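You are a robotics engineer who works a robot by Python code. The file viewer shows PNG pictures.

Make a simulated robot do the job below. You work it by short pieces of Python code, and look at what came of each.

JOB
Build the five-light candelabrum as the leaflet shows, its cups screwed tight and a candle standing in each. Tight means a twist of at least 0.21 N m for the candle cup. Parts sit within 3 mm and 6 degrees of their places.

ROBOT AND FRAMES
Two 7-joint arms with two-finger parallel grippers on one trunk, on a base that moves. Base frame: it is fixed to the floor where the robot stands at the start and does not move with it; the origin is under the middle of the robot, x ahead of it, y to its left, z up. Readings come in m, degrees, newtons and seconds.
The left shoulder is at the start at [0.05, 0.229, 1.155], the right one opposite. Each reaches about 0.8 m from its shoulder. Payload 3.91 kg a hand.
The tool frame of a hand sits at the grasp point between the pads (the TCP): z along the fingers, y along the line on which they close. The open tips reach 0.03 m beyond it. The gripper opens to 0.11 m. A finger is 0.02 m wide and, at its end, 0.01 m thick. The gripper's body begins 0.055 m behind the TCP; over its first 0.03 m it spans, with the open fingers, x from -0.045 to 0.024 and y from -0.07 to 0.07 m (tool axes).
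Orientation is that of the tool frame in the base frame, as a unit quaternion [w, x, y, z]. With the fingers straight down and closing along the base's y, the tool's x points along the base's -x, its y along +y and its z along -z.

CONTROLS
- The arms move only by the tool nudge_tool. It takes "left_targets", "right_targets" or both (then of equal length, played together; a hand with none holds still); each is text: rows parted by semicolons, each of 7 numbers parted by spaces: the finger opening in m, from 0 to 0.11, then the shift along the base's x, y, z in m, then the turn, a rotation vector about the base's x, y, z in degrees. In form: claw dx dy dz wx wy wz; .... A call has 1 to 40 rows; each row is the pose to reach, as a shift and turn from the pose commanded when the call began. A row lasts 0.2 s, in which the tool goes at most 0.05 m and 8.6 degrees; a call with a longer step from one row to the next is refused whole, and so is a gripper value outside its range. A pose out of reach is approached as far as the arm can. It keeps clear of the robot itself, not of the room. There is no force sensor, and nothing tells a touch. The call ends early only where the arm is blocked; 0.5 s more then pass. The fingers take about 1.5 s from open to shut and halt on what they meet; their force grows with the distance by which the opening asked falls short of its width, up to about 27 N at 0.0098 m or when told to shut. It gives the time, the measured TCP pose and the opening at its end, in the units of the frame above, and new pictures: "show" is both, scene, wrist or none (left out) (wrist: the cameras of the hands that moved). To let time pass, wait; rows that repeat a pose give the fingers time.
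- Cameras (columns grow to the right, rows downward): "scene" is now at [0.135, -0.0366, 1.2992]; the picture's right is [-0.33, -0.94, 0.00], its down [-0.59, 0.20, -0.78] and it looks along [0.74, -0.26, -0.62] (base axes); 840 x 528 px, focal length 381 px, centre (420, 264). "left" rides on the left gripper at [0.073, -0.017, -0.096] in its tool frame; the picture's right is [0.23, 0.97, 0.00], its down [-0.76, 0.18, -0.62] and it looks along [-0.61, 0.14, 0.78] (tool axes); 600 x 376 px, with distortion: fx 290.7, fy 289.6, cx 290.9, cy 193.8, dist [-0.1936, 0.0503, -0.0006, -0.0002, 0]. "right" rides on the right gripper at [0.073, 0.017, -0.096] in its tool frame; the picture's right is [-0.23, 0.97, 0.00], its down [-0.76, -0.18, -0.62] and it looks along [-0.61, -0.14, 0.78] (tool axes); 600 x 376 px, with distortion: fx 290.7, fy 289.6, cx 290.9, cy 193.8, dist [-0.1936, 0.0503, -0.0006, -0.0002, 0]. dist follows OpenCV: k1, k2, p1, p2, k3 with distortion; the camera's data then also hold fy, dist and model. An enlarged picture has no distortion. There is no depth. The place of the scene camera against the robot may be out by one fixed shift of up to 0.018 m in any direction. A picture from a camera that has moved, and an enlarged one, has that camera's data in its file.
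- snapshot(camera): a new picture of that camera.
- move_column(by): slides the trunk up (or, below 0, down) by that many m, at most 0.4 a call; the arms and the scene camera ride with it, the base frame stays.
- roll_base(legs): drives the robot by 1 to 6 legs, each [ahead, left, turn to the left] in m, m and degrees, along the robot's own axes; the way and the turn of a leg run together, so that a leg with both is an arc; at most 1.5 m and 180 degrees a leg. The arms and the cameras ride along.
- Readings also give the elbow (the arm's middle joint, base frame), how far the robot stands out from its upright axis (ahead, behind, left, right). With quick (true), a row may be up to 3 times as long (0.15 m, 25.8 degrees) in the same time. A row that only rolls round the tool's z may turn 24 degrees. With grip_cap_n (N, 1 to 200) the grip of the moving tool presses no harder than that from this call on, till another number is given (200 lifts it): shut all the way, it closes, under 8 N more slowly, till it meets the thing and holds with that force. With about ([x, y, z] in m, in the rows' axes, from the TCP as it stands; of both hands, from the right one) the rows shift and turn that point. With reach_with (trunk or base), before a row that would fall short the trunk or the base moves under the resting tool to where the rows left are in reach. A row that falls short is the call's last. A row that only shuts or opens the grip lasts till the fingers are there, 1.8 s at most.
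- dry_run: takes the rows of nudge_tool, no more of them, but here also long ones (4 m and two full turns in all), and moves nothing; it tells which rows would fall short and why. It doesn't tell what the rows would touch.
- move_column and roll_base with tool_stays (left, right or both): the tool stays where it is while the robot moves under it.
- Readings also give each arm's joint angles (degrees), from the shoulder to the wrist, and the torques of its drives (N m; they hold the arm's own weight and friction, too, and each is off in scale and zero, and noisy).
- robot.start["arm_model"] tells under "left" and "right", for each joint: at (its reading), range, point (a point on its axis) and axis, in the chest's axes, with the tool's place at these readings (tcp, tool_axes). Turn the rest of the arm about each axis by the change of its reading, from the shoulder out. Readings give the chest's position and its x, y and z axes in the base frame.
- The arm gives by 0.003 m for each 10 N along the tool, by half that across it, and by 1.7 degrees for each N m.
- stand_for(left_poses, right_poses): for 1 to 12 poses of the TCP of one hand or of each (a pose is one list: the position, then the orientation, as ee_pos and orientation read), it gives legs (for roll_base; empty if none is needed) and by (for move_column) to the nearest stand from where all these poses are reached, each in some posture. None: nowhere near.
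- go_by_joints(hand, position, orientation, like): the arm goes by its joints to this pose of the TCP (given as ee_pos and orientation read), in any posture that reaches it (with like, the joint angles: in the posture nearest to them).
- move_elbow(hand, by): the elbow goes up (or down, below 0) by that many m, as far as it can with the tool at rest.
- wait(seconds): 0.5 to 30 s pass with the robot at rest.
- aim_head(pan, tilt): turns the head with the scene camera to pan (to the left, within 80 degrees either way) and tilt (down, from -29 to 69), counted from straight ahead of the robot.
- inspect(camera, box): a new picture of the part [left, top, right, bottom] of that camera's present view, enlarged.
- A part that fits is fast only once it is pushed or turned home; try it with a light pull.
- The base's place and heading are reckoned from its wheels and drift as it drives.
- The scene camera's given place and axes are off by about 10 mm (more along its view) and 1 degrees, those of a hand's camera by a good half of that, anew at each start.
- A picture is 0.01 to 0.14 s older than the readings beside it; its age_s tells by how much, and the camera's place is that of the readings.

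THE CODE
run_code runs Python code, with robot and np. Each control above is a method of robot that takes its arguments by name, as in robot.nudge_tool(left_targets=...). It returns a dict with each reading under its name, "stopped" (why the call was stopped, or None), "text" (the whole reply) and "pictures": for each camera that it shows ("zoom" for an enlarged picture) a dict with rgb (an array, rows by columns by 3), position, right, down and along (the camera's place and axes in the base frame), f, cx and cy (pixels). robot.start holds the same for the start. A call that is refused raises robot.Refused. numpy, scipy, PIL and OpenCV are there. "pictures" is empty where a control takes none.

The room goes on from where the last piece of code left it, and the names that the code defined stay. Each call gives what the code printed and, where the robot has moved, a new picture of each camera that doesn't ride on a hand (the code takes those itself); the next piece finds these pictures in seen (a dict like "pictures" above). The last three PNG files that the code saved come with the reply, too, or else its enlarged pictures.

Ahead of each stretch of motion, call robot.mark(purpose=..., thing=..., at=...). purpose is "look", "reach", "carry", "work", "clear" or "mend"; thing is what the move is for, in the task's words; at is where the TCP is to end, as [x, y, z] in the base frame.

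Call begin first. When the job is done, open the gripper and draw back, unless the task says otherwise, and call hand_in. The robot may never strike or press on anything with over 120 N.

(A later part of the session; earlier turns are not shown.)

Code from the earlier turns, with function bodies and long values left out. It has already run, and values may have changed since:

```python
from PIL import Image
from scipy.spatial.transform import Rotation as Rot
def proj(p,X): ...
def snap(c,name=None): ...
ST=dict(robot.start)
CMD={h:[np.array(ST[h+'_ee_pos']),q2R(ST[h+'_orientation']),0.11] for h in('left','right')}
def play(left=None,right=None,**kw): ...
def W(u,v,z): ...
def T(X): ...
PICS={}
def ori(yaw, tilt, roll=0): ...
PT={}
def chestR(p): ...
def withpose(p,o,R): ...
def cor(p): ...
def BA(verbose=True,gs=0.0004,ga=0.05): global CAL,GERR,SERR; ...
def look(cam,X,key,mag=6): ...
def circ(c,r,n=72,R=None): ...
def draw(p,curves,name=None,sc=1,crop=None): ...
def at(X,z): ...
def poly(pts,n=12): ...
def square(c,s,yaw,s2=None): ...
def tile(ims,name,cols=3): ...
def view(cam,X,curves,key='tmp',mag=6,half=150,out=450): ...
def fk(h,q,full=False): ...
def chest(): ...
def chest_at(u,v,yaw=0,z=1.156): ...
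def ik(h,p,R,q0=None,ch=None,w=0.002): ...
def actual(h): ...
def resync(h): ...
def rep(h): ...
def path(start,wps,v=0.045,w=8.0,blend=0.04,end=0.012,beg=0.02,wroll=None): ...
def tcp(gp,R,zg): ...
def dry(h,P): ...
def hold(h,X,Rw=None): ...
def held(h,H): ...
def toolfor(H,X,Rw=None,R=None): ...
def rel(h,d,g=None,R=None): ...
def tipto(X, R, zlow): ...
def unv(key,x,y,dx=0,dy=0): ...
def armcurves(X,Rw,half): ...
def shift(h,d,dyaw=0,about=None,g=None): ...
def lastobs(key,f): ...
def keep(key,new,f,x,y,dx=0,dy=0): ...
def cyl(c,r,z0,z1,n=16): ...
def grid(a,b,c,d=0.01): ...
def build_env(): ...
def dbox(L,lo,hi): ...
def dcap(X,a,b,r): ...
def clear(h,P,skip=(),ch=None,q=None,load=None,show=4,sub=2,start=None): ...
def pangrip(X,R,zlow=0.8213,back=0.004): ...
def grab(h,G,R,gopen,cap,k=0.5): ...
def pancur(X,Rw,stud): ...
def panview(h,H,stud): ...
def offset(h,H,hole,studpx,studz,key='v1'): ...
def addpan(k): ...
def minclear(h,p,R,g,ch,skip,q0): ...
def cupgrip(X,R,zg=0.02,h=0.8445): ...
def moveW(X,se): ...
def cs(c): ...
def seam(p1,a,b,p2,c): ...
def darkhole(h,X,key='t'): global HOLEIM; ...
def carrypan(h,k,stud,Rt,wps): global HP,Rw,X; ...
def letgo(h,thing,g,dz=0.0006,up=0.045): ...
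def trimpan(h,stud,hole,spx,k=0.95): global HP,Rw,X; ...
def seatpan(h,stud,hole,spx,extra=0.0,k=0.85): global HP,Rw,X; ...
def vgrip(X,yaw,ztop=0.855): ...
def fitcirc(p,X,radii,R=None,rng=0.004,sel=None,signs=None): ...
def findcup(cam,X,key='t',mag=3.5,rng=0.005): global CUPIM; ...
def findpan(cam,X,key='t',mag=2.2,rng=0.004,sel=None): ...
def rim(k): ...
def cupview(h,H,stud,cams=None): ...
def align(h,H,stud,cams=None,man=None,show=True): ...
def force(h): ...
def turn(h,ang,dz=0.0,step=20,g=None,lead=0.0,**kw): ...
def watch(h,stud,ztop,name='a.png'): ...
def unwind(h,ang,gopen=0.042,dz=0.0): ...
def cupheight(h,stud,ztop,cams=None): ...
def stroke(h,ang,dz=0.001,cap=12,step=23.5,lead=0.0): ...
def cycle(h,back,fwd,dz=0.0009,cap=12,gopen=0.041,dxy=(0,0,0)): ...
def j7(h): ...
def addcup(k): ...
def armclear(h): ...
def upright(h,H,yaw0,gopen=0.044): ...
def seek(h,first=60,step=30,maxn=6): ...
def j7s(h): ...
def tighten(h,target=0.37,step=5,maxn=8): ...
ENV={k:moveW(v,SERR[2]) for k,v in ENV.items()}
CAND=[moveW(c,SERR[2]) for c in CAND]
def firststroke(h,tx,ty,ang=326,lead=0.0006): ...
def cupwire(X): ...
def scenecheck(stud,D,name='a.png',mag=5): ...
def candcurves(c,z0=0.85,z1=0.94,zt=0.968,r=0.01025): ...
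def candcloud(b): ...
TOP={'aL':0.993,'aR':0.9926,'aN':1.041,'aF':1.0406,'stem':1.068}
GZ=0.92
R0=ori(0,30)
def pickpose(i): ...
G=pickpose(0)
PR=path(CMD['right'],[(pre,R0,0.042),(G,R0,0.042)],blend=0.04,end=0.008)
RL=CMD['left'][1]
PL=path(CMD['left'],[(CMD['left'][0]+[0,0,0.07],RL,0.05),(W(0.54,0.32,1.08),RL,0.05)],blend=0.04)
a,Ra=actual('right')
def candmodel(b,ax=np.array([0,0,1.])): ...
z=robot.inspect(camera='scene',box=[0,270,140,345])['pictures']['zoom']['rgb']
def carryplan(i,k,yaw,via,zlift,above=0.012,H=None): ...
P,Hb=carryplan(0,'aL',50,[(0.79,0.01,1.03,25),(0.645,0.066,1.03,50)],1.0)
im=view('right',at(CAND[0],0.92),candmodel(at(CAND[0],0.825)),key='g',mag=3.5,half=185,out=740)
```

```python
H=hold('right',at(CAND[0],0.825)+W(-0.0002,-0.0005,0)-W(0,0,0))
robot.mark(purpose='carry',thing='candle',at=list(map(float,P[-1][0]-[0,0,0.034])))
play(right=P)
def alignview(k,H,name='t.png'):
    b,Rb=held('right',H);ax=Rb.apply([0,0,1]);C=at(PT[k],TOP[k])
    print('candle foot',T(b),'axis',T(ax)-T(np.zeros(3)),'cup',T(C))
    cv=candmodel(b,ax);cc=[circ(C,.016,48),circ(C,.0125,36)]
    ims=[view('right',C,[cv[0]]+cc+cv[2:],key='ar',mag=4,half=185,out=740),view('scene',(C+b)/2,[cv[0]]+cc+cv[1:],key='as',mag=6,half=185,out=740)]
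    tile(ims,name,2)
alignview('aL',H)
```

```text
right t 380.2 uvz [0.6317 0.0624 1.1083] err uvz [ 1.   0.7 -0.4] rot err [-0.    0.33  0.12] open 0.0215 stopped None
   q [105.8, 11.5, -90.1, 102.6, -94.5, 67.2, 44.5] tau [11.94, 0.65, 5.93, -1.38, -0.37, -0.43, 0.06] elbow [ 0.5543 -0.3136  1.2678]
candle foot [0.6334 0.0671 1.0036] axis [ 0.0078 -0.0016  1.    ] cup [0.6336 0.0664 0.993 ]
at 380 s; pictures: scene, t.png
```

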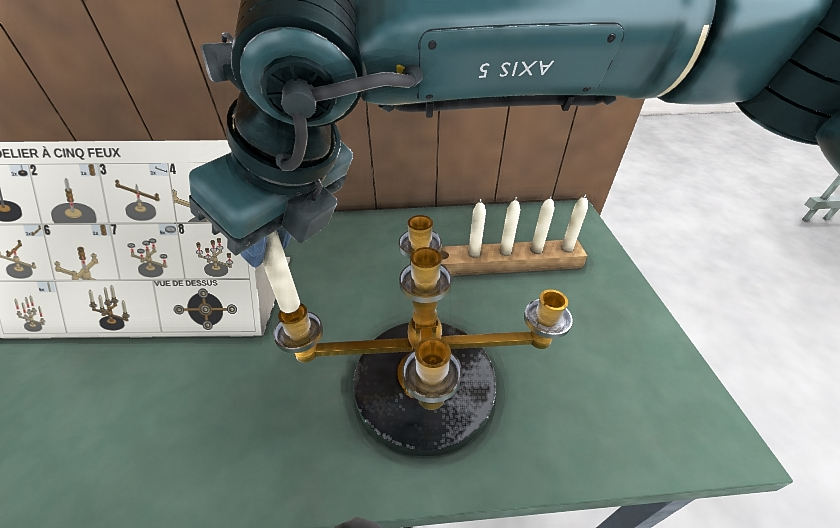

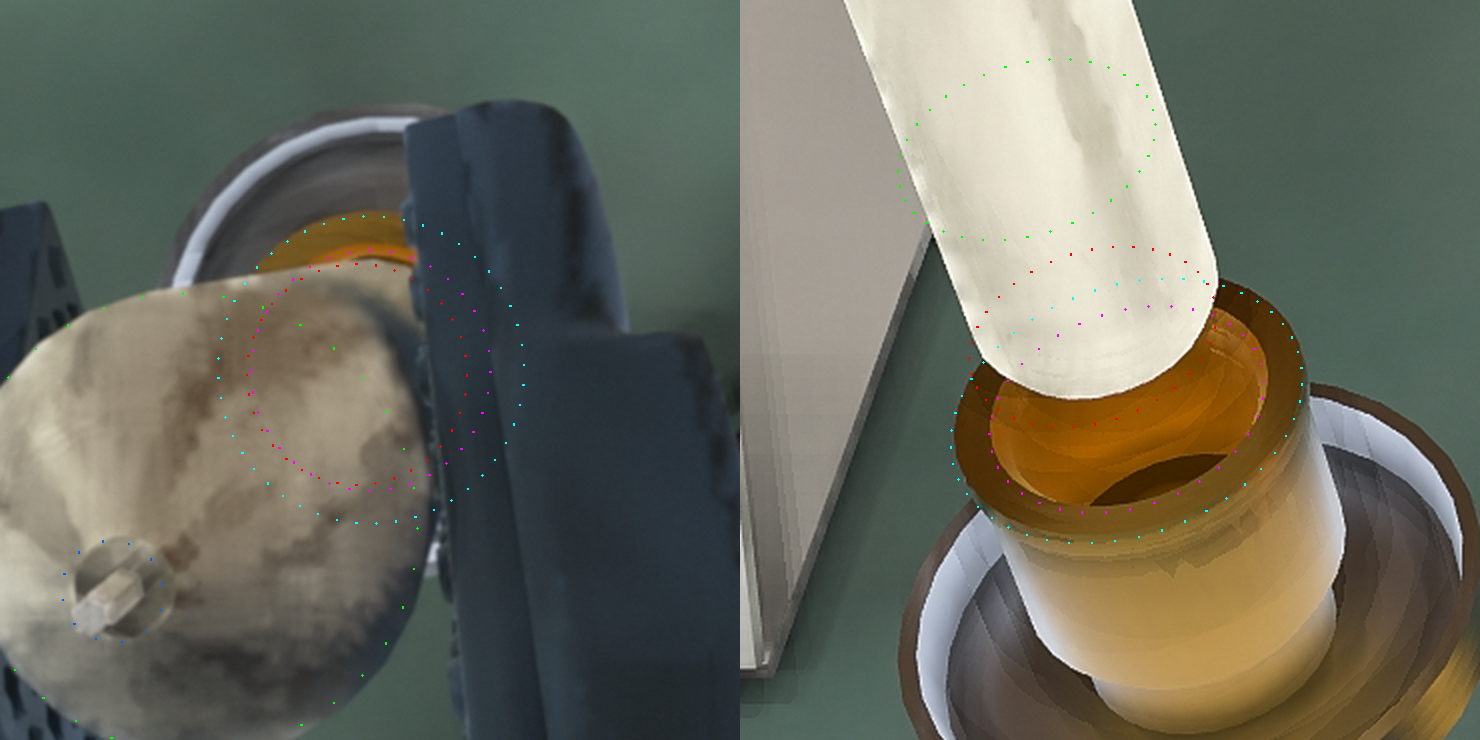

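```python
def D(u,v,z): return W(u,v,z)-W(0,0,0)
def descend(d,dz):
    p0=CMD['right'][0]+d;R=CMD['right'][1]
    fr=[0.18,0.36,0.58,0.78,0.92,1.0]
    return [(p0-[0,0,dz*f],R,0.0) for f in fr]
tau0=np.array(ST['right_joint torques'] if 'right_joint torques' in ST else 0)
play(right=descend(D(-0.0005,0.0001,0),0.033))
alignview('aL',H)
print(force('right')[0][:,2], [k for k in ST if 'right' in k])
```

```text
right t 381.7 uvz [0.6307 0.063  1.0769] err uvz [0.5 1.2 1.3] rot err [-0.09  0.18  0.06] open 0.0215 stopped None
   q [102.9, 11.5, -92.9, 104.3, -99.0, 64.8, 46.7] tau [11.85, -0.19, 6.03, -0.98, -0.44, -0.51, 0.05] elbow [ 0.5595 -0.3087  1.2536]
candle foot [0.6327 0.0675 0.9722] axis [ 0.0053 -0.0002  1.    ] cup [0.6336 0.0664 0.993 ]
[ 0.3681  0.0741  0.3901 -0.0831 -0.062  -0.0652  0.    ] ['right_ee_pos', 'right_orientation', 'right_opening', 'right_joint angles', 'right_joint torques', 'right_elbow', "right joints allow a turn about the tool's z of"]
at 382 s; pictures: scene, t.png
```

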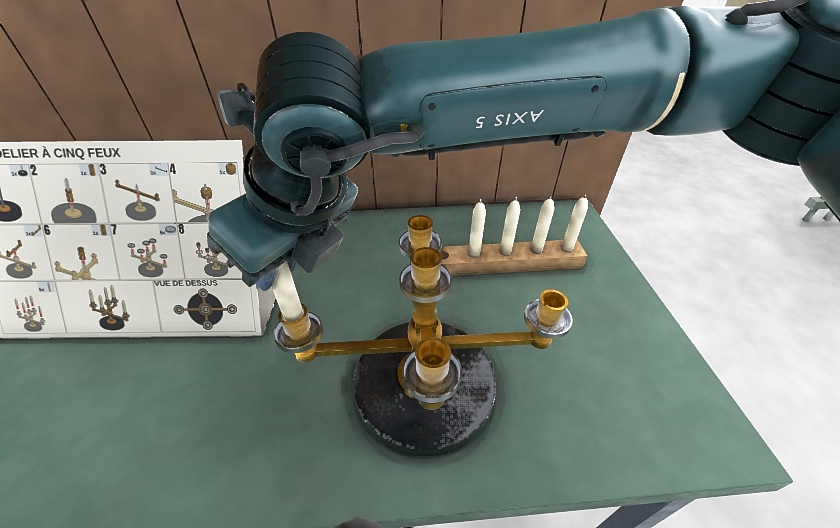

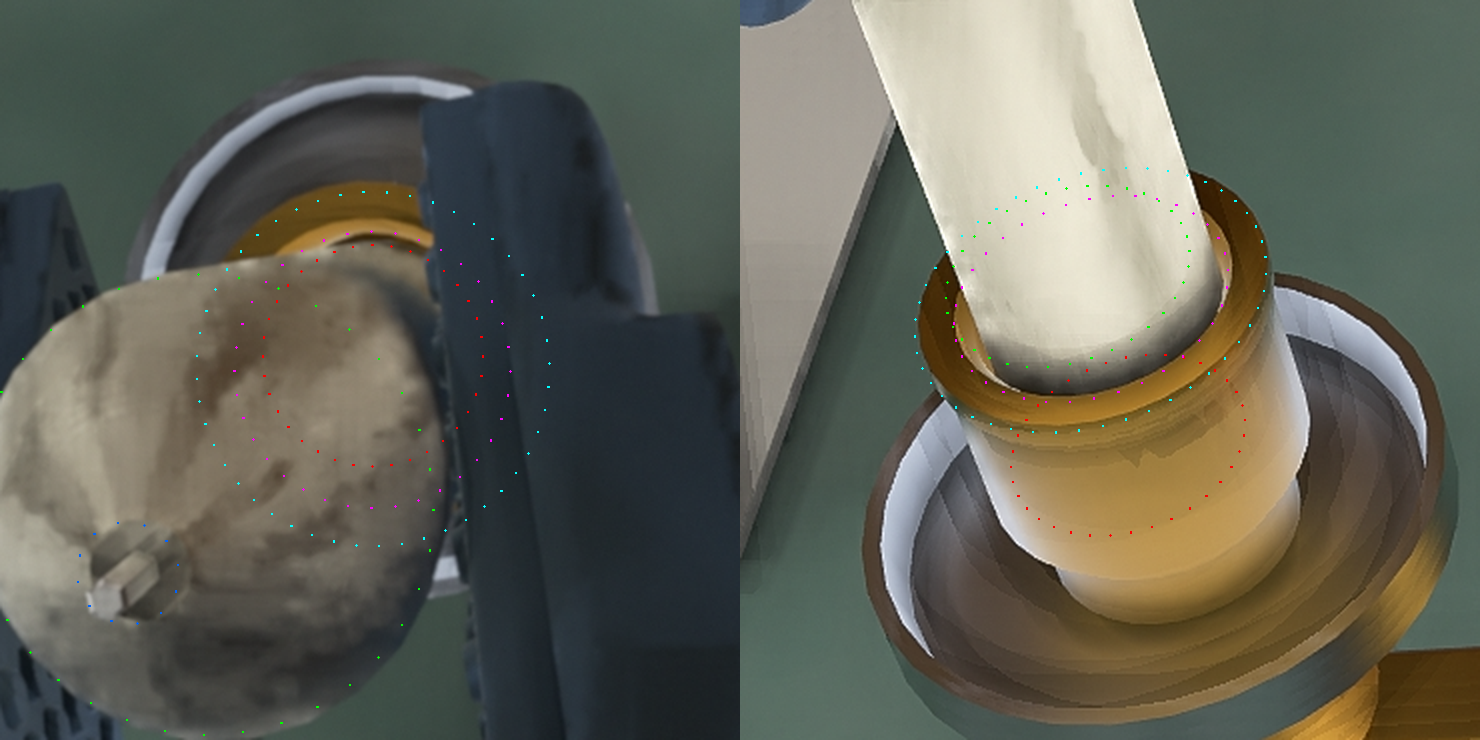

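```python
robot.mark(purpose='work',thing='candle',at=list(map(float,CMD['right'][0]-[0,0,0.003])))
play(right=[rel('right',[0,0,-0.0015]),rel('right',[0,0,-0.003])])
alignview('aL',H)
```

```text
right t 382.2 uvz [0.6302 0.0631 1.0749] err uvz [-0.   1.3  2.2] rot err [0.   0.12 0.04] open 0.0215 stopped None
   q [102.8, 11.5, -93.0, 104.3, -99.1, 64.7, 46.8] tau [10.79, -0.11, 4.86, -0.62, -0.31, -0.5, 0.07] elbow [ 0.5595 -0.3087  1.2536]
candle foot [0.6323 0.0677 0.9702] axis [ 0.0042 -0.0017  1.    ] cup [0.6336 0.0664 0.993 ]
at 382 s; pictures: scene, t.png
```

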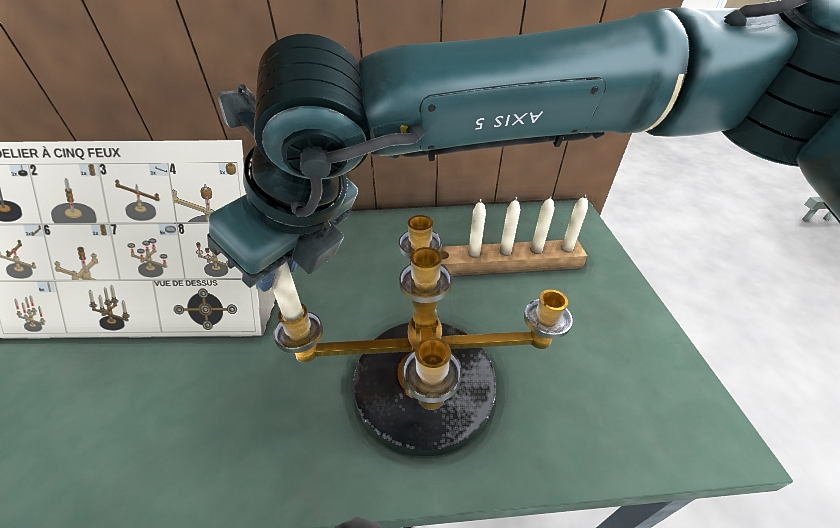

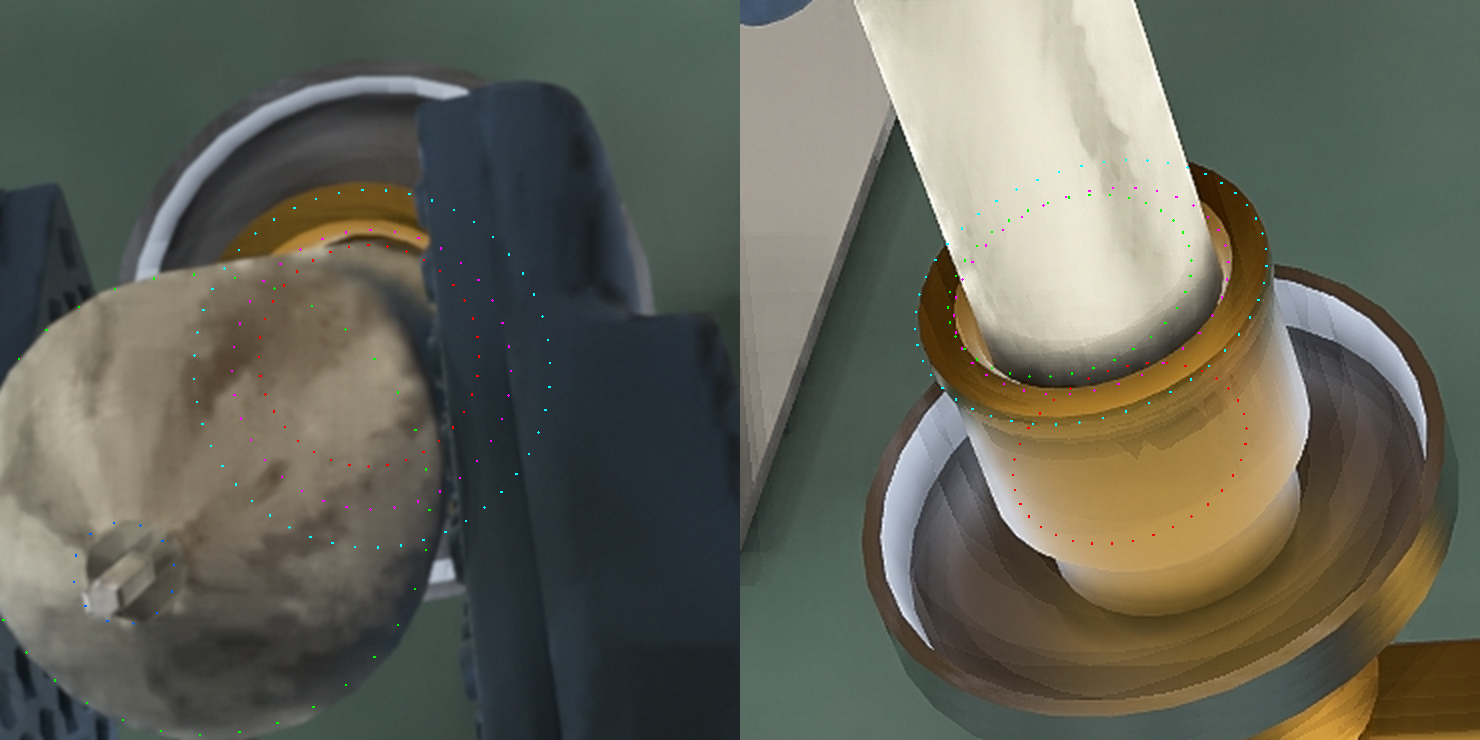

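```python
def track(key,cam='scene'):
    return PICS[key]
X=at(PT['aL'],1.03)
pa=look('scene',X,'s1',6)
play(right=[rel('right',[0,0,-0.0013])])
pb=look('scene',X,'s2',6)
c=proj(pa,X);x0,y0=int(c[0]-200),int(c[1]-200)
tile([Image.fromarray(p['rgb']) for p in(pa,pb)],'t.png',2)
print(T(held('right',H)[0]))
```

```text
right t 382.6 uvz [0.6303 0.0631 1.0748] err uvz [0.1 1.2 3.5] rot err [0.03 0.14 0.1 ] open 0.0215 stopped None
   q [102.8, 11.5, -93.0, 104.2, -99.1, 64.7, 46.6] tau [9.63, 0.35, 3.81, -0.75, -0.31, -0.32, 0.03] elbow [ 0.5596 -0.3082  1.2517]
[0.6324 0.0678 0.9701]
at 383 s; pictures: scene, t.png
```

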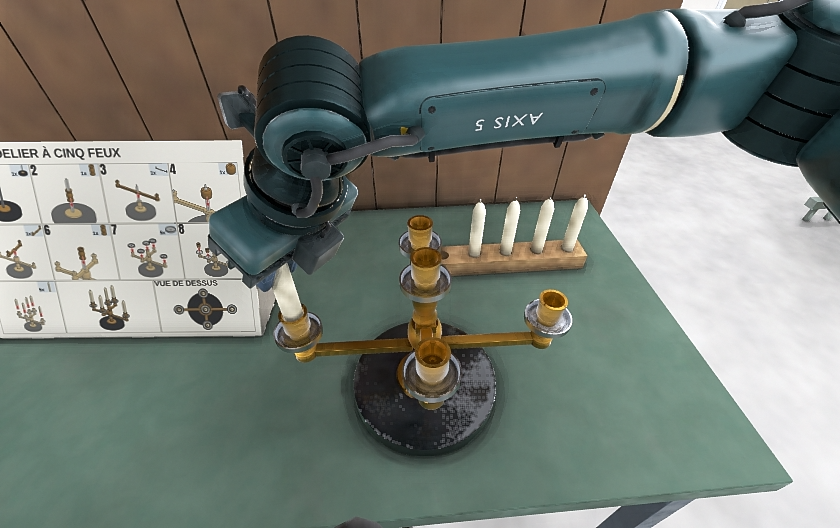

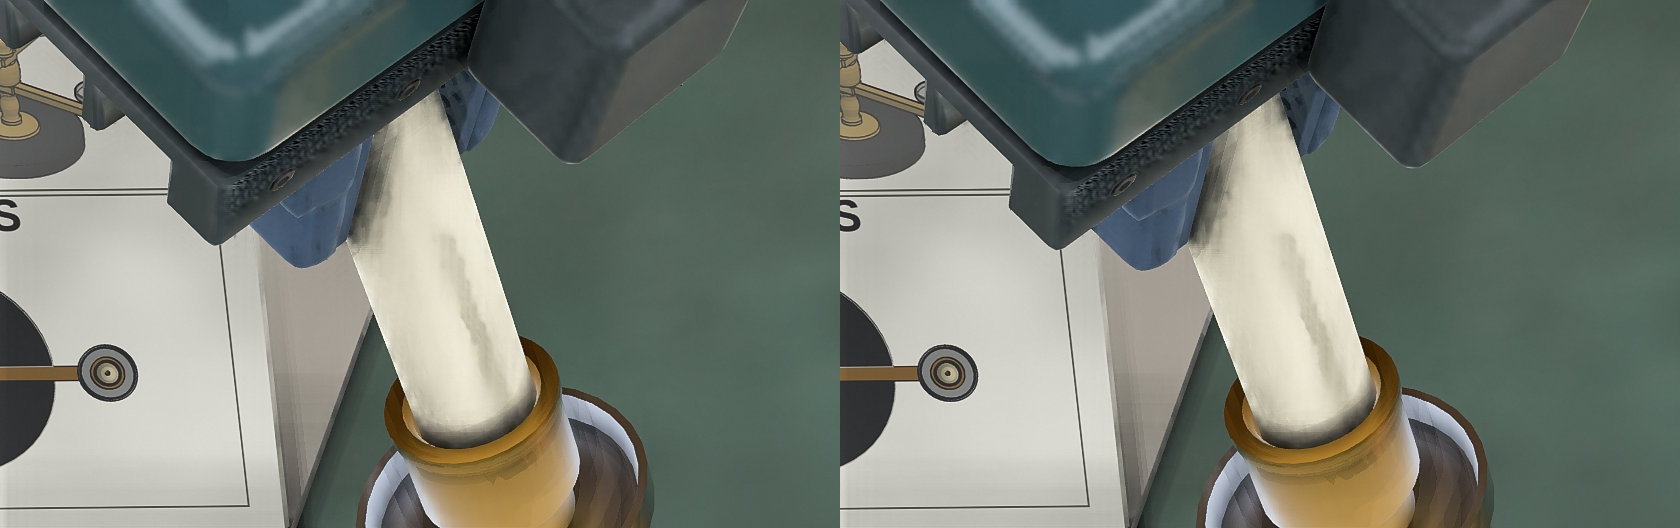

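```python
def placed(i,k):
    ENV.pop(f'cand{i}',None);ENV['c_'+k]=candcloud(at(PT[k],TOP[k]-0.022))
def nextplan(i,via,back=0.075,up=0.015,unload=0.0015):
    p0=CMD['right'][0]+[0,0,unload];R=CMD['right'][1];s=(p0,R,0.042)
    G=pickpose(i)-[0,0,0.001];pre=G-R0.apply([0,0,0.075])+[0,0,0.025]
    wps=[(p0-R.apply([0,0,back])+[0,0,up],R,0.042)]+[(W(u,v,z),ori(y,30),0.042) for u,v,z,y in via]+[(pre,R0,0.042),(G,R0,0.042)]
    P=path(s,wps,blend=0.035,end=0.008)
    clear('right',P,show=7,start=s);print(len(P),dry('right',P));return P
placed(0,'aL')
for i in range(1,5): CAND[i]=CAND[i]+D(-0.0003,-0.0006,0)
PN=nextplan(1,[(0.74,-0.14,1.15,15),(0.81,-0.2,1.09,0)])
```

```text
clear: [(('cand1', 'finger'), 9, 13), (('c_aL', 'finger'), 10, 0), (('cand2', 'finger'), 11, 14), (('cand2', 'body'), 17, 15), (('cand1', 'body'), 17, 15), (('c_aL', 'body'), 27, 0)] q end [  89.   26. -105.   69. -110.   54.   54.]
16 every row is in reach
at 383 s; pictures: scene
```

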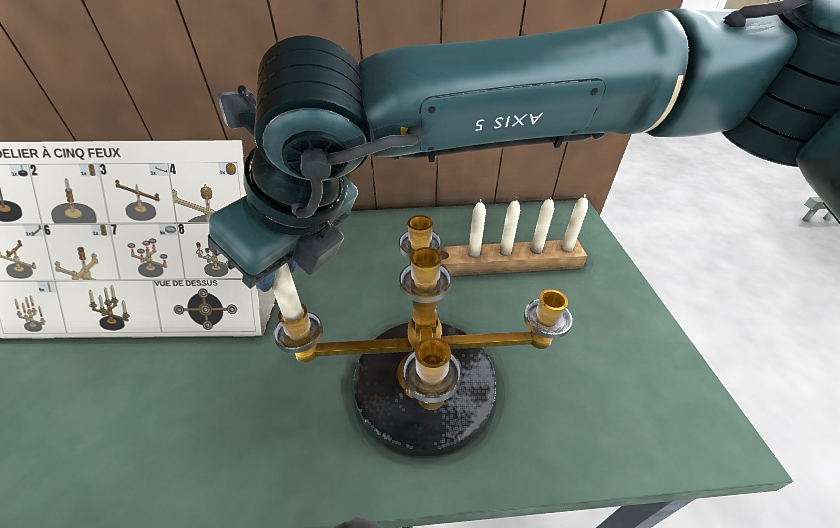

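```python
def release_and_reach(PN,i,unload=0.0015):
    robot.mark(purpose='clear',thing='candle',at=list(map(float,PN[2][0])))
    play(right=[rel('right',[0,0,unload]),rel('right',[0,0,unload],0.042)])
    robot.mark(purpose='reach',thing='candle',at=list(map(float,PN[-1][0])))
    play(right=PN)
    a,Ra=actual('right');print('candle in tool',Ra.inv().apply(at(CAND[i],GZ)-a))
    return view('right',at(CAND[i],0.92),candmodel(at(CAND[i],0.825)),key='g',mag=3.5,half=185,out=740)
im=release_and_reach(PN,1)
b=at(PT['aL'],TOP['aL']-0.022)
im2=view('scene',b+[0,0,0.07],candmodel(b),key='s',mag=3.5,half=260,out=740)
tile([im,im2],'t.png',2)
```

```text
right t 383.5 uvz [0.6308 0.0635 1.0725] err uvz [ 0.6  1.7 -0.4] rot err [0.14 0.25 0.22] open 0.0424 stopped None
   q [102.6, 11.5, -93.1, 104.4, -99.4, 64.5, 46.8] tau [11.88, 0.27, 5.91, -0.91, -0.36, -0.41, 0.01] elbow [ 0.5574 -0.3132  1.2511]
right t 387.1 uvz [ 0.8647 -0.2026  0.9293] err uvz [-1.8  1.3  1.6] rot err [ 0.15 -0.08  0.21] open 0.0424 stopped None
   q [86.1, 26.2, -102.1, 69.5, -112.8, 55.2, 53.0] tau [15.13, -0.92, 5.03, 0.1, -0.44, -0.47, 0.06] elbow [ 0.5417 -0.3877  1.1668]
candle in tool [0.0012 0.0014 0.0114]
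at 387 s; pictures: scene, t.png
```

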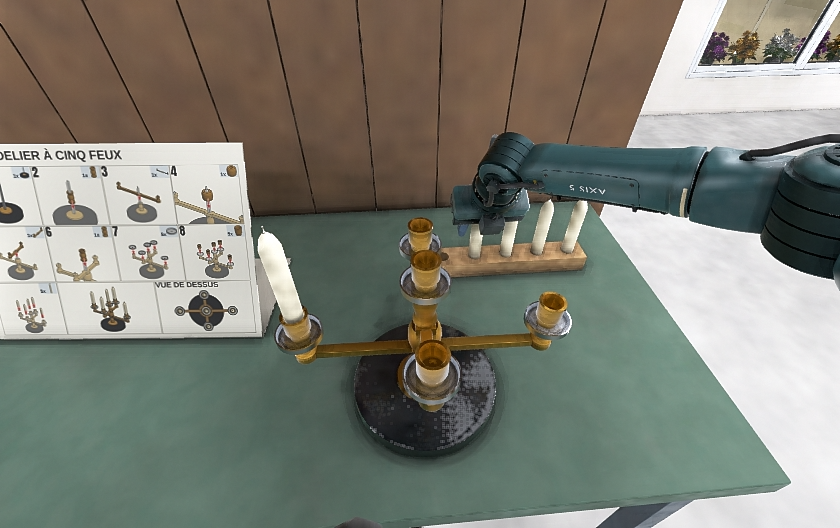

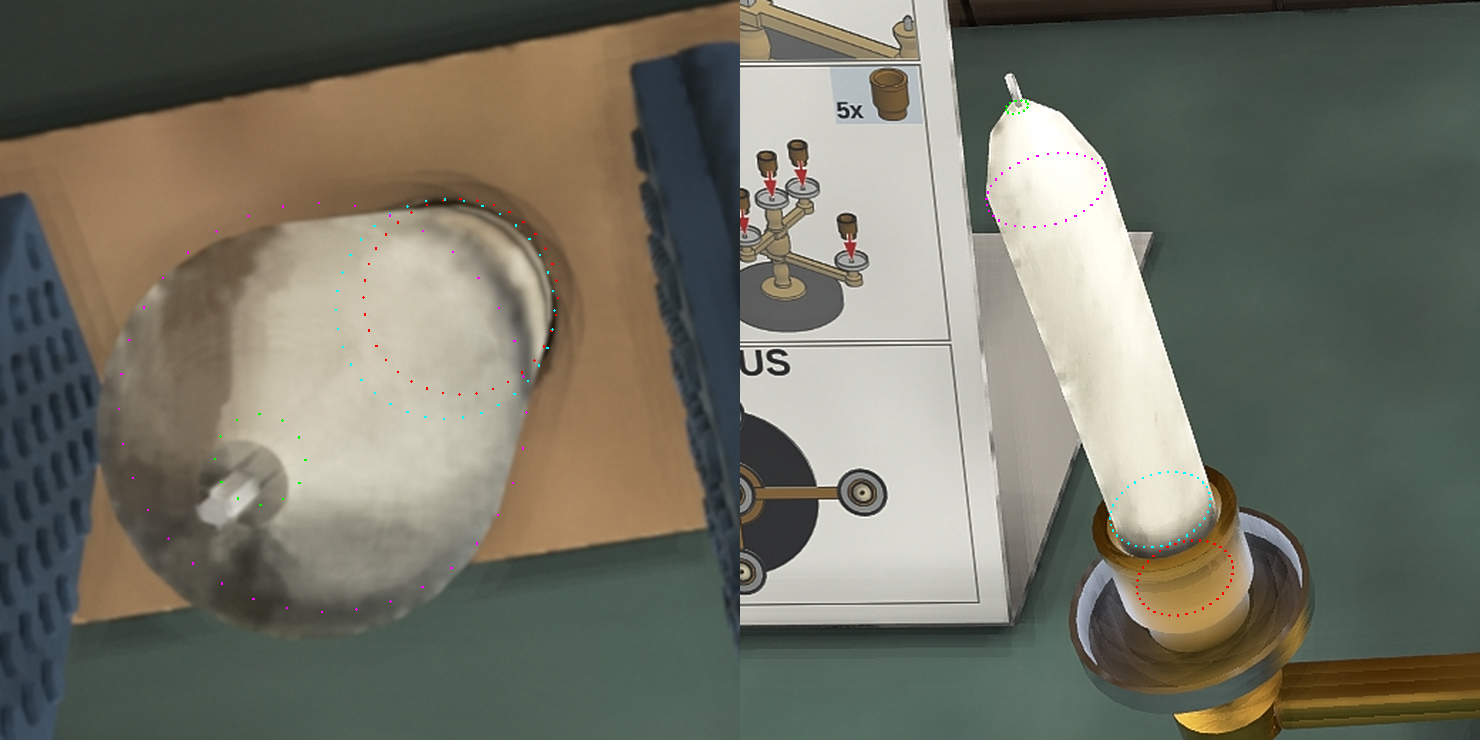

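```python
play(right=[rel('right',D(0,-0.0006,0),0.0)],grip_cap_n=12)
H=hold('right',at(CAND[1],0.825)+D(-0.0005,0.0004,0))
print(H[0])
P,Hb=carryplan(1,'aF',45,[(0.80,-0.15,1.08,25),(0.735,-0.093,1.08,45)],1.02,H=H[0])
```

```text
right t 388.7 uvz [ 0.8667 -0.2041  0.929 ] err uvz [0.2 0.5 1.3] rot err [ 0.15 -0.17  0.16] open 0.0213 stopped None
   q [86.0, 26.1, -102.0, 69.1, -112.7, 55.1, 52.7] tau [15.5, -1.07, 5.12, -0.29, -0.31, -0.34, 0.02] elbow [ 0.5448 -0.3875  1.1662]
[-0.0485 -0.0003  0.0921]
clear: [(('cup_aF', 'load'), 5, 14), (('cand2', 'finger'), 21, 0), (('cand2', 'body'), 22, 0), (('aF', 'load'), 34, 14), (('pan_aF', 'load'), 34, 14), (('cand2', 'load'), 37, 2)] q end [105.  32. -84.  97. -87.  74.  22.]
15 every row is in reach [[0.871, -0.204, 0.836], [0.871, -0.204, 0.856], [0.871, -0.204, 0.89], [0.871, -0.204, 0.934], [0.871, -0.204, 0.979]]
at 389 s; pictures: scene
```

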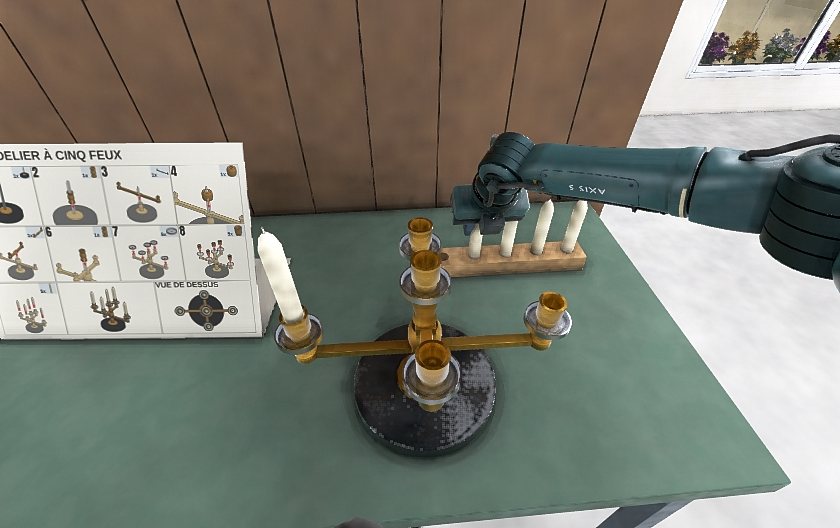

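```python
robot.mark(purpose='carry',thing='candle',at=list(map(float,P[-1][0]-[0,0,0.034])))
play(right=P)
alignview('aF',H)
```

```text
right t 392.1 uvz [ 0.7229 -0.0901  1.1573] err uvz [ 1.2 -0.4  0.8] rot err [-0.07 -0.09 -0.16] open 0.0212 stopped None
   q [105.4, 32.6, -85.8, 97.6, -86.4, 72.5, 21.9] tau [12.77, -0.4, 5.98, -1.03, -0.21, -0.65, 0.02] elbow [ 0.5164 -0.4174  1.2609]
candle foot [ 0.7257 -0.0872  1.0534] axis [-0.0013  0.005   1.    ] cup [ 0.7243 -0.0867  1.0406]
at 392 s; pictures: scene, t.png
```

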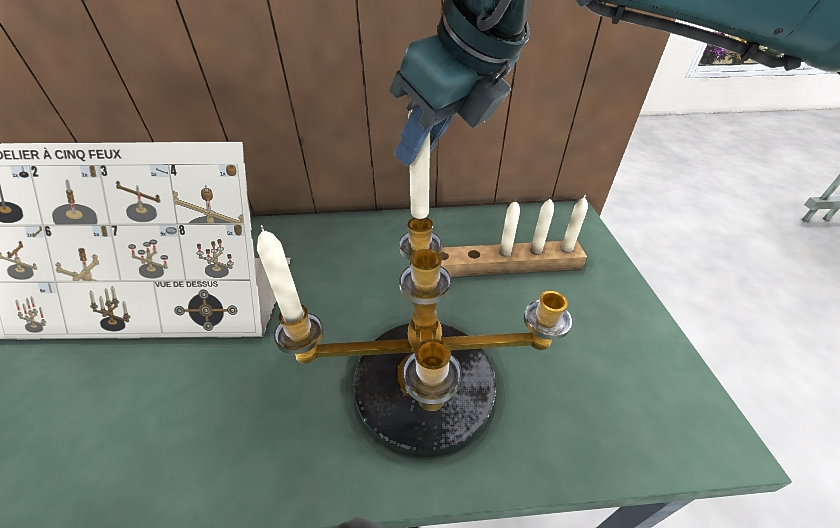

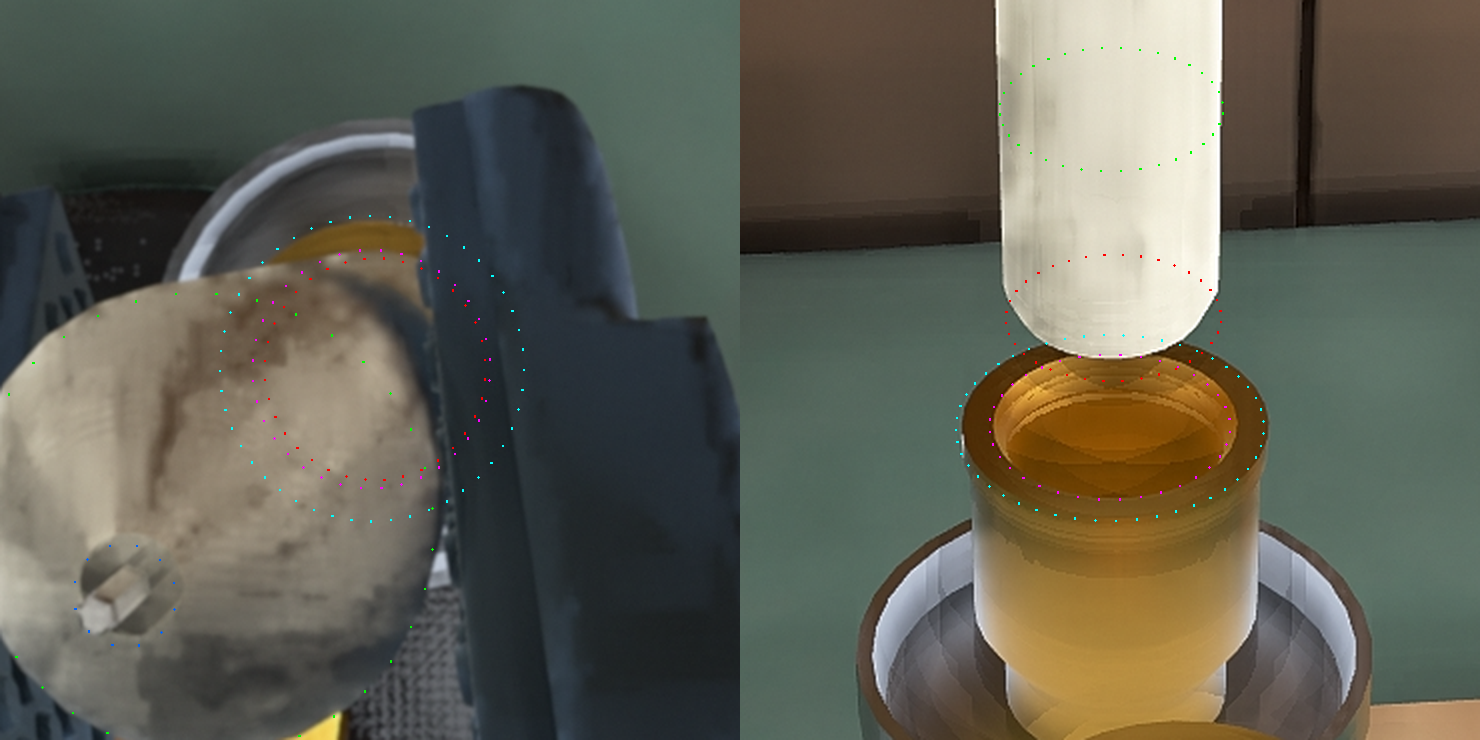

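```python
def descend(d,dz):
    p0=CMD['right'][0]+d;R=CMD['right'][1]
    zs=[0.006,0.012,0.020,0.027,dz-0.005,dz-0.002,dz]
    return [(p0-[0,0,z],R,0.0) for z in zs]
play(right=descend(D(-0.0016,-0.0005,0),0.037))
alignview('aF',H)
```

```text
right t 393.7 uvz [ 0.7197 -0.0894  1.123 ] err uvz [-0.4  0.8  3.4] rot err [ 0.09 -0.19 -0.07] open 0.0212 stopped None
   q [103.1, 33.8, -88.9, 100.6, -89.5, 68.3, 23.6] tau [10.96, -0.79, 4.69, -0.61, -0.12, -0.31, 0.03] elbow [ 0.5177 -0.4239  1.2507]
candle foot [ 0.7227 -0.0863  1.019 ] axis [-0.0031  0.0023  1.    ] cup [ 0.7243 -0.0867  1.0406]
at 394 s; pictures: scene, t.png
```

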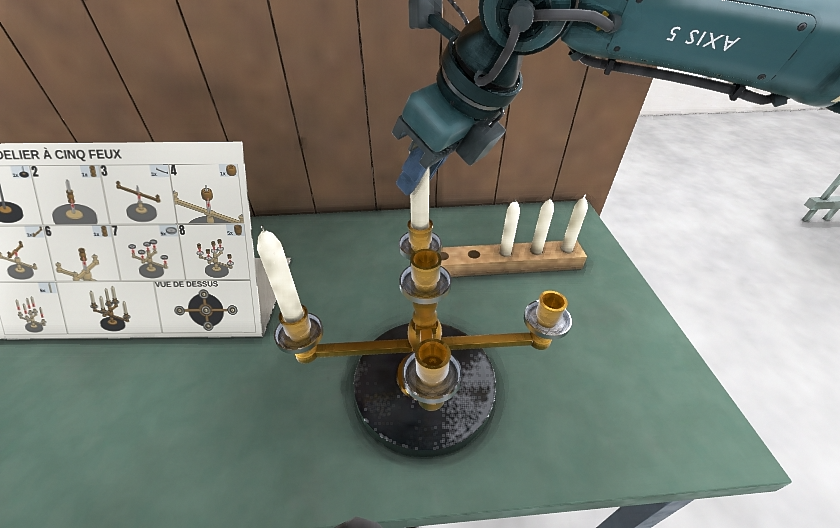

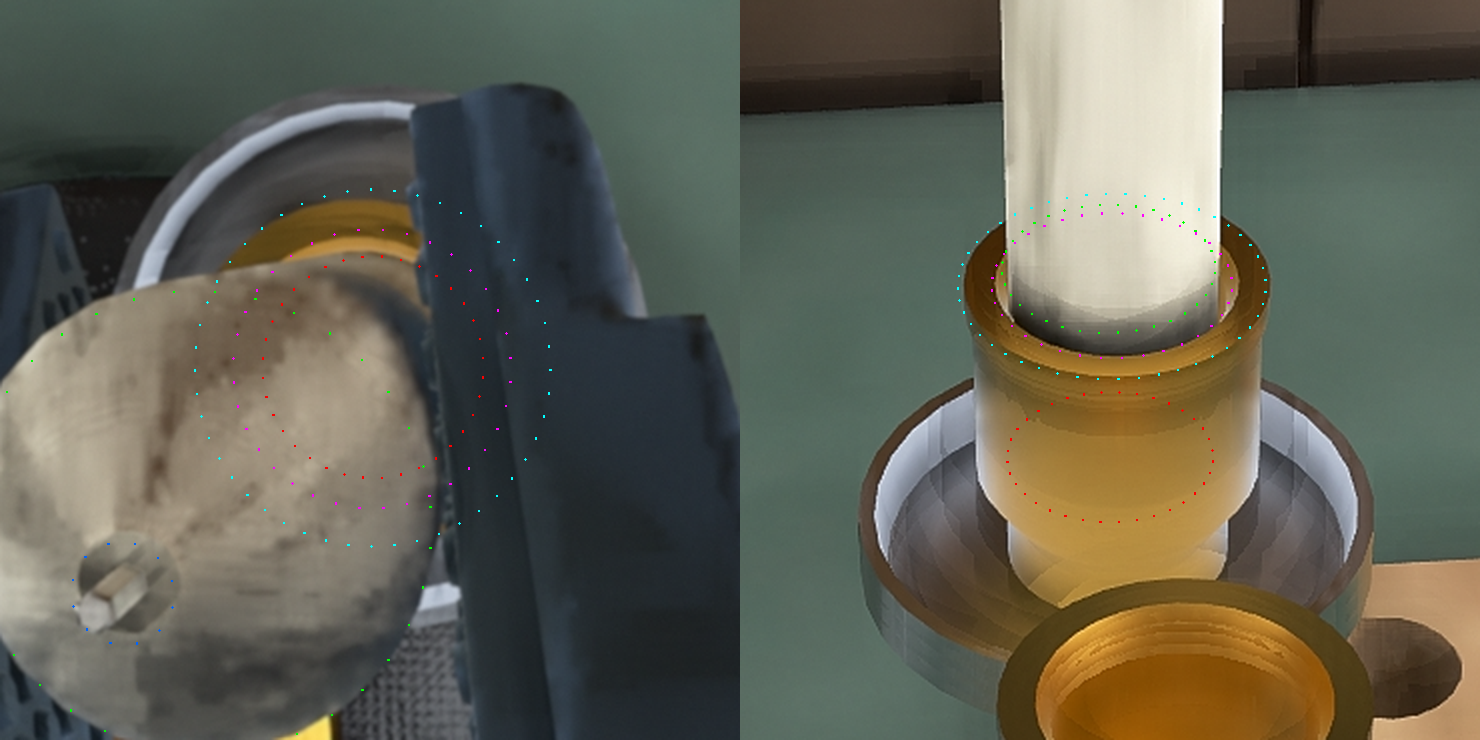

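```python
placed(1,'aF')
PN=nextplan(2,[(0.72,-0.2,1.17,25),(0.80,-0.255,1.08,0)],back=0.07,up=0.0)
```

```text
clear: [(('cand2', 'finger'), 9, 12), (('c_aF', 'finger'), 10, 0), (('cand3', 'finger'), 12, 12), (('cand3', 'body'), 17, 13), (('cand2', 'body'), 17, 13), (('c_aF', 'body'), 27, 0)] q end [  86.   34. -101.   71. -111.   54.   47.]
14 every row is in reach
at 394 s; pictures: scene
```

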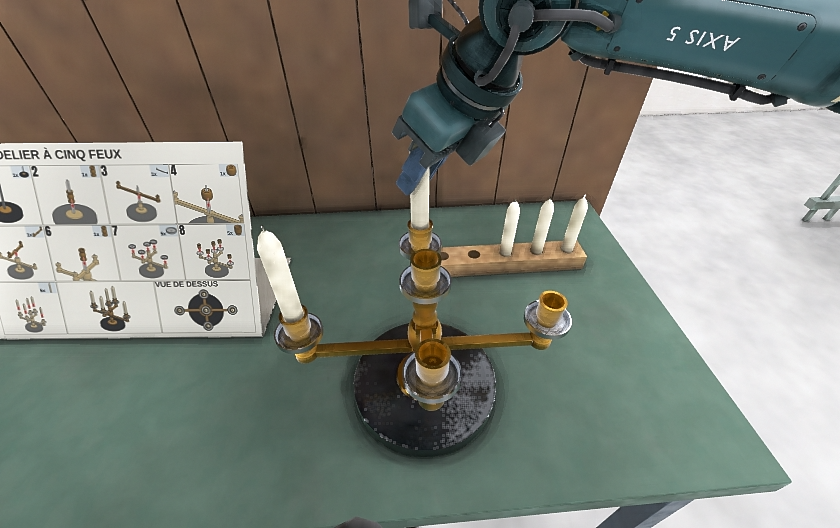

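```python
im=release_and_reach(PN,2)
b=at(PT['aF'],TOP['aF']-0.022)
im2=view('scene',b+[0,0,0.07],candmodel(b),key='s',mag=3.5,half=260,out=740)
tile([im,im2],'t.png',2)
```

```text
right t 394.6 uvz [ 0.7201 -0.0898  1.1209] err uvz [ 0.1  0.4 -0.2] rot err [ 0.05 -0.26 -0.07] open 0.0423 stopped None
   q [103.1, 33.9, -88.9, 100.7, -89.6, 68.3, 23.7] tau [12.68, -1.31, 6.01, -0.88, -0.2, -0.51, 0.01] elbow [ 0.5187 -0.4254  1.2468]
right t 397.8 uvz [ 0.8671 -0.2627  0.9289] err uvz [1.9 1.3 1.2] rot err [ 0.12 -0.16  0.1 ] open 0.0423 stopped None
   q [85.0, 33.2, -100.4, 70.0, -111.1, 53.2, 45.8] tau [14.86, -0.67, 5.38, -0.06, -0.36, -0.51, -0.01] elbow [ 0.5262 -0.4225  1.1634]
candle in tool [-0.0017  0.0013  0.0092]
at 398 s; pictures: scene, t.png
```

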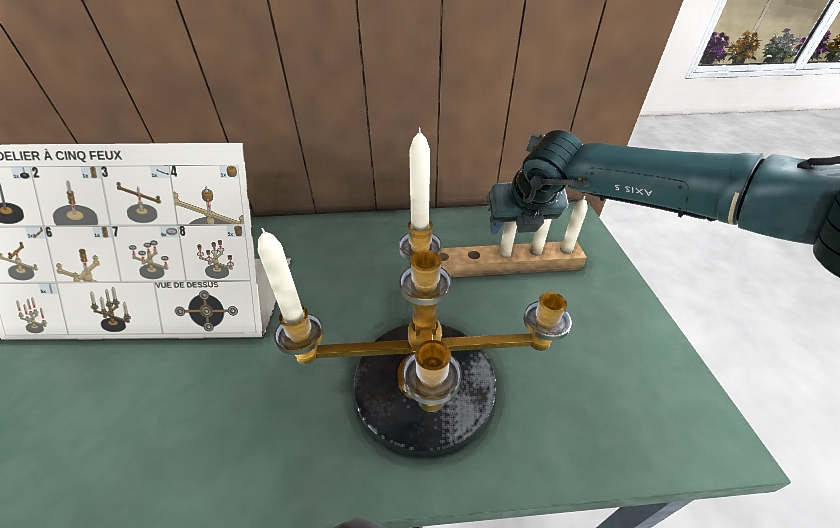

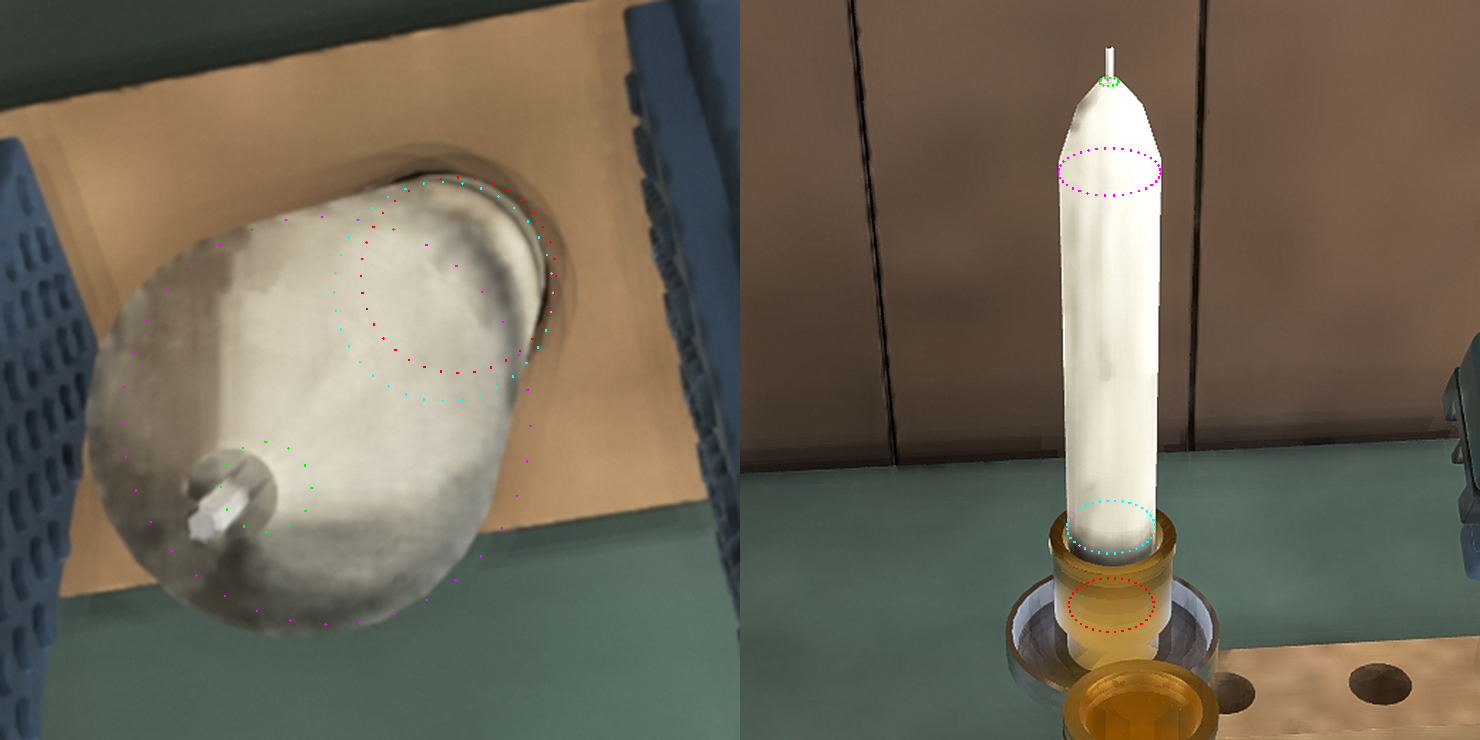

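```python
play(right=[rel('right',D(0,0,0),0.0)],grip_cap_n=12)
H=hold('right',at(CAND[2],0.825)+D(0.0,0.0007,0))
print(H[0])
P,Hb=carryplan(2,'stem',45,[(0.74,-0.22,1.09,20),(0.637,-0.097,1.11,45)],1.02,H=H[0])
view('right',at(CAND[2],0.92),candmodel(held('right',H)[0]),key='g',mag=3.5,half=185,out=740).save('t.png')
```

```text
right t 399.2 uvz [ 0.8671 -0.2633  0.9289] err uvz [1.8 0.7 1.2] rot err [ 0.13 -0.18  0.11] open 0.0214 stopped None
   q [85.0, 33.3, -100.3, 70.0, -111.1, 53.1, 45.7] tau [15.1, -0.28, 5.27, 0.03, -0.29, -0.43, -0.01] elbow [ 0.5246 -0.4208  1.1656]
[-0.0494  0.0003  0.0914]
clear: [(('cup_stem', 'load'), 5, 15), (('cand3', 'finger'), 22, 0), (('cand3', 'body'), 22, 0), (('stem', 'load'), 33, 15), (('pan_stem', 'load'), 34, 15), (('cand3', 'load'), 38, 0)] q end [112.  37. -82. 115. -83.  76.  36.]
16 every row is in reach [[0.868, -0.264, 0.836], [0.868, -0.264, 0.856], [0.868, -0.264, 0.891], [0.868, -0.264, 0.935], [0.868, -0.264, 0.98]]
at 399 s; pictures: scene, t.png
```

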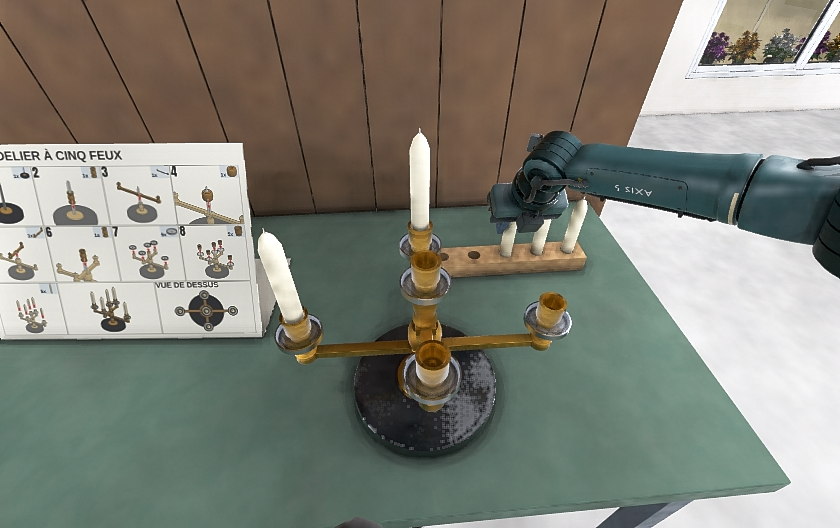

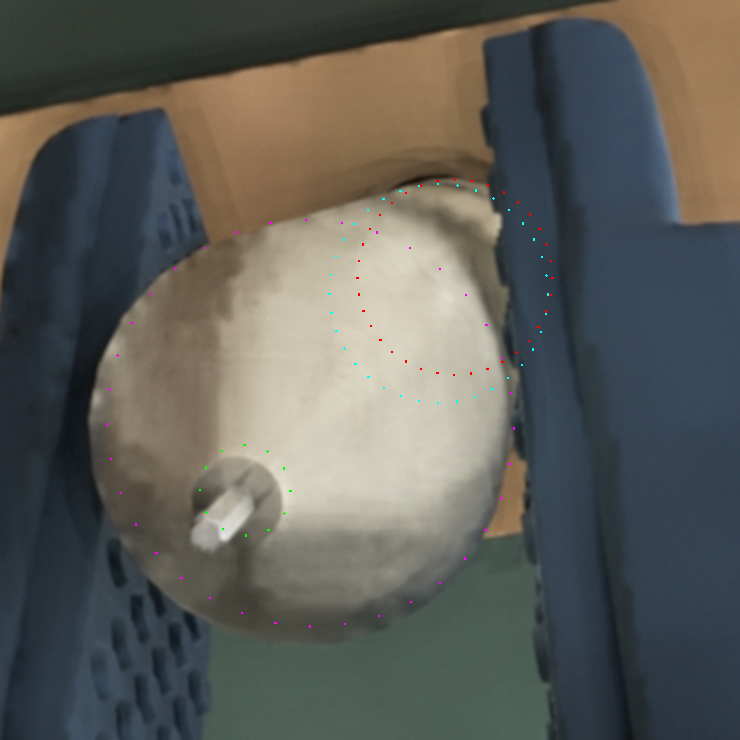

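```python
robot.mark(purpose='carry',thing='candle',at=list(map(float,P[-1][0]-[0,0,0.034])))
play(right=P)
alignview('stem',H)
```

```text
right t 402.9 uvz [ 0.6259 -0.0845  1.1865] err uvz [-0.9  0.8  2.7] rot err [0.12 0.15 0.1 ] open 0.0214 stopped None
   q [112.2, 37.1, -83.0, 115.3, -82.3, 75.7, 36.4] tau [10.41, -0.63, 5.34, -2.15, -0.28, -0.47, -0.02] elbow [ 0.4943 -0.4409  1.2904]
candle foot [ 0.6278 -0.0824  1.0827] axis [0.0033 0.0016 1.    ] cup [ 0.629  -0.0834  1.068 ]
at 403 s; pictures: scene, t.png
```

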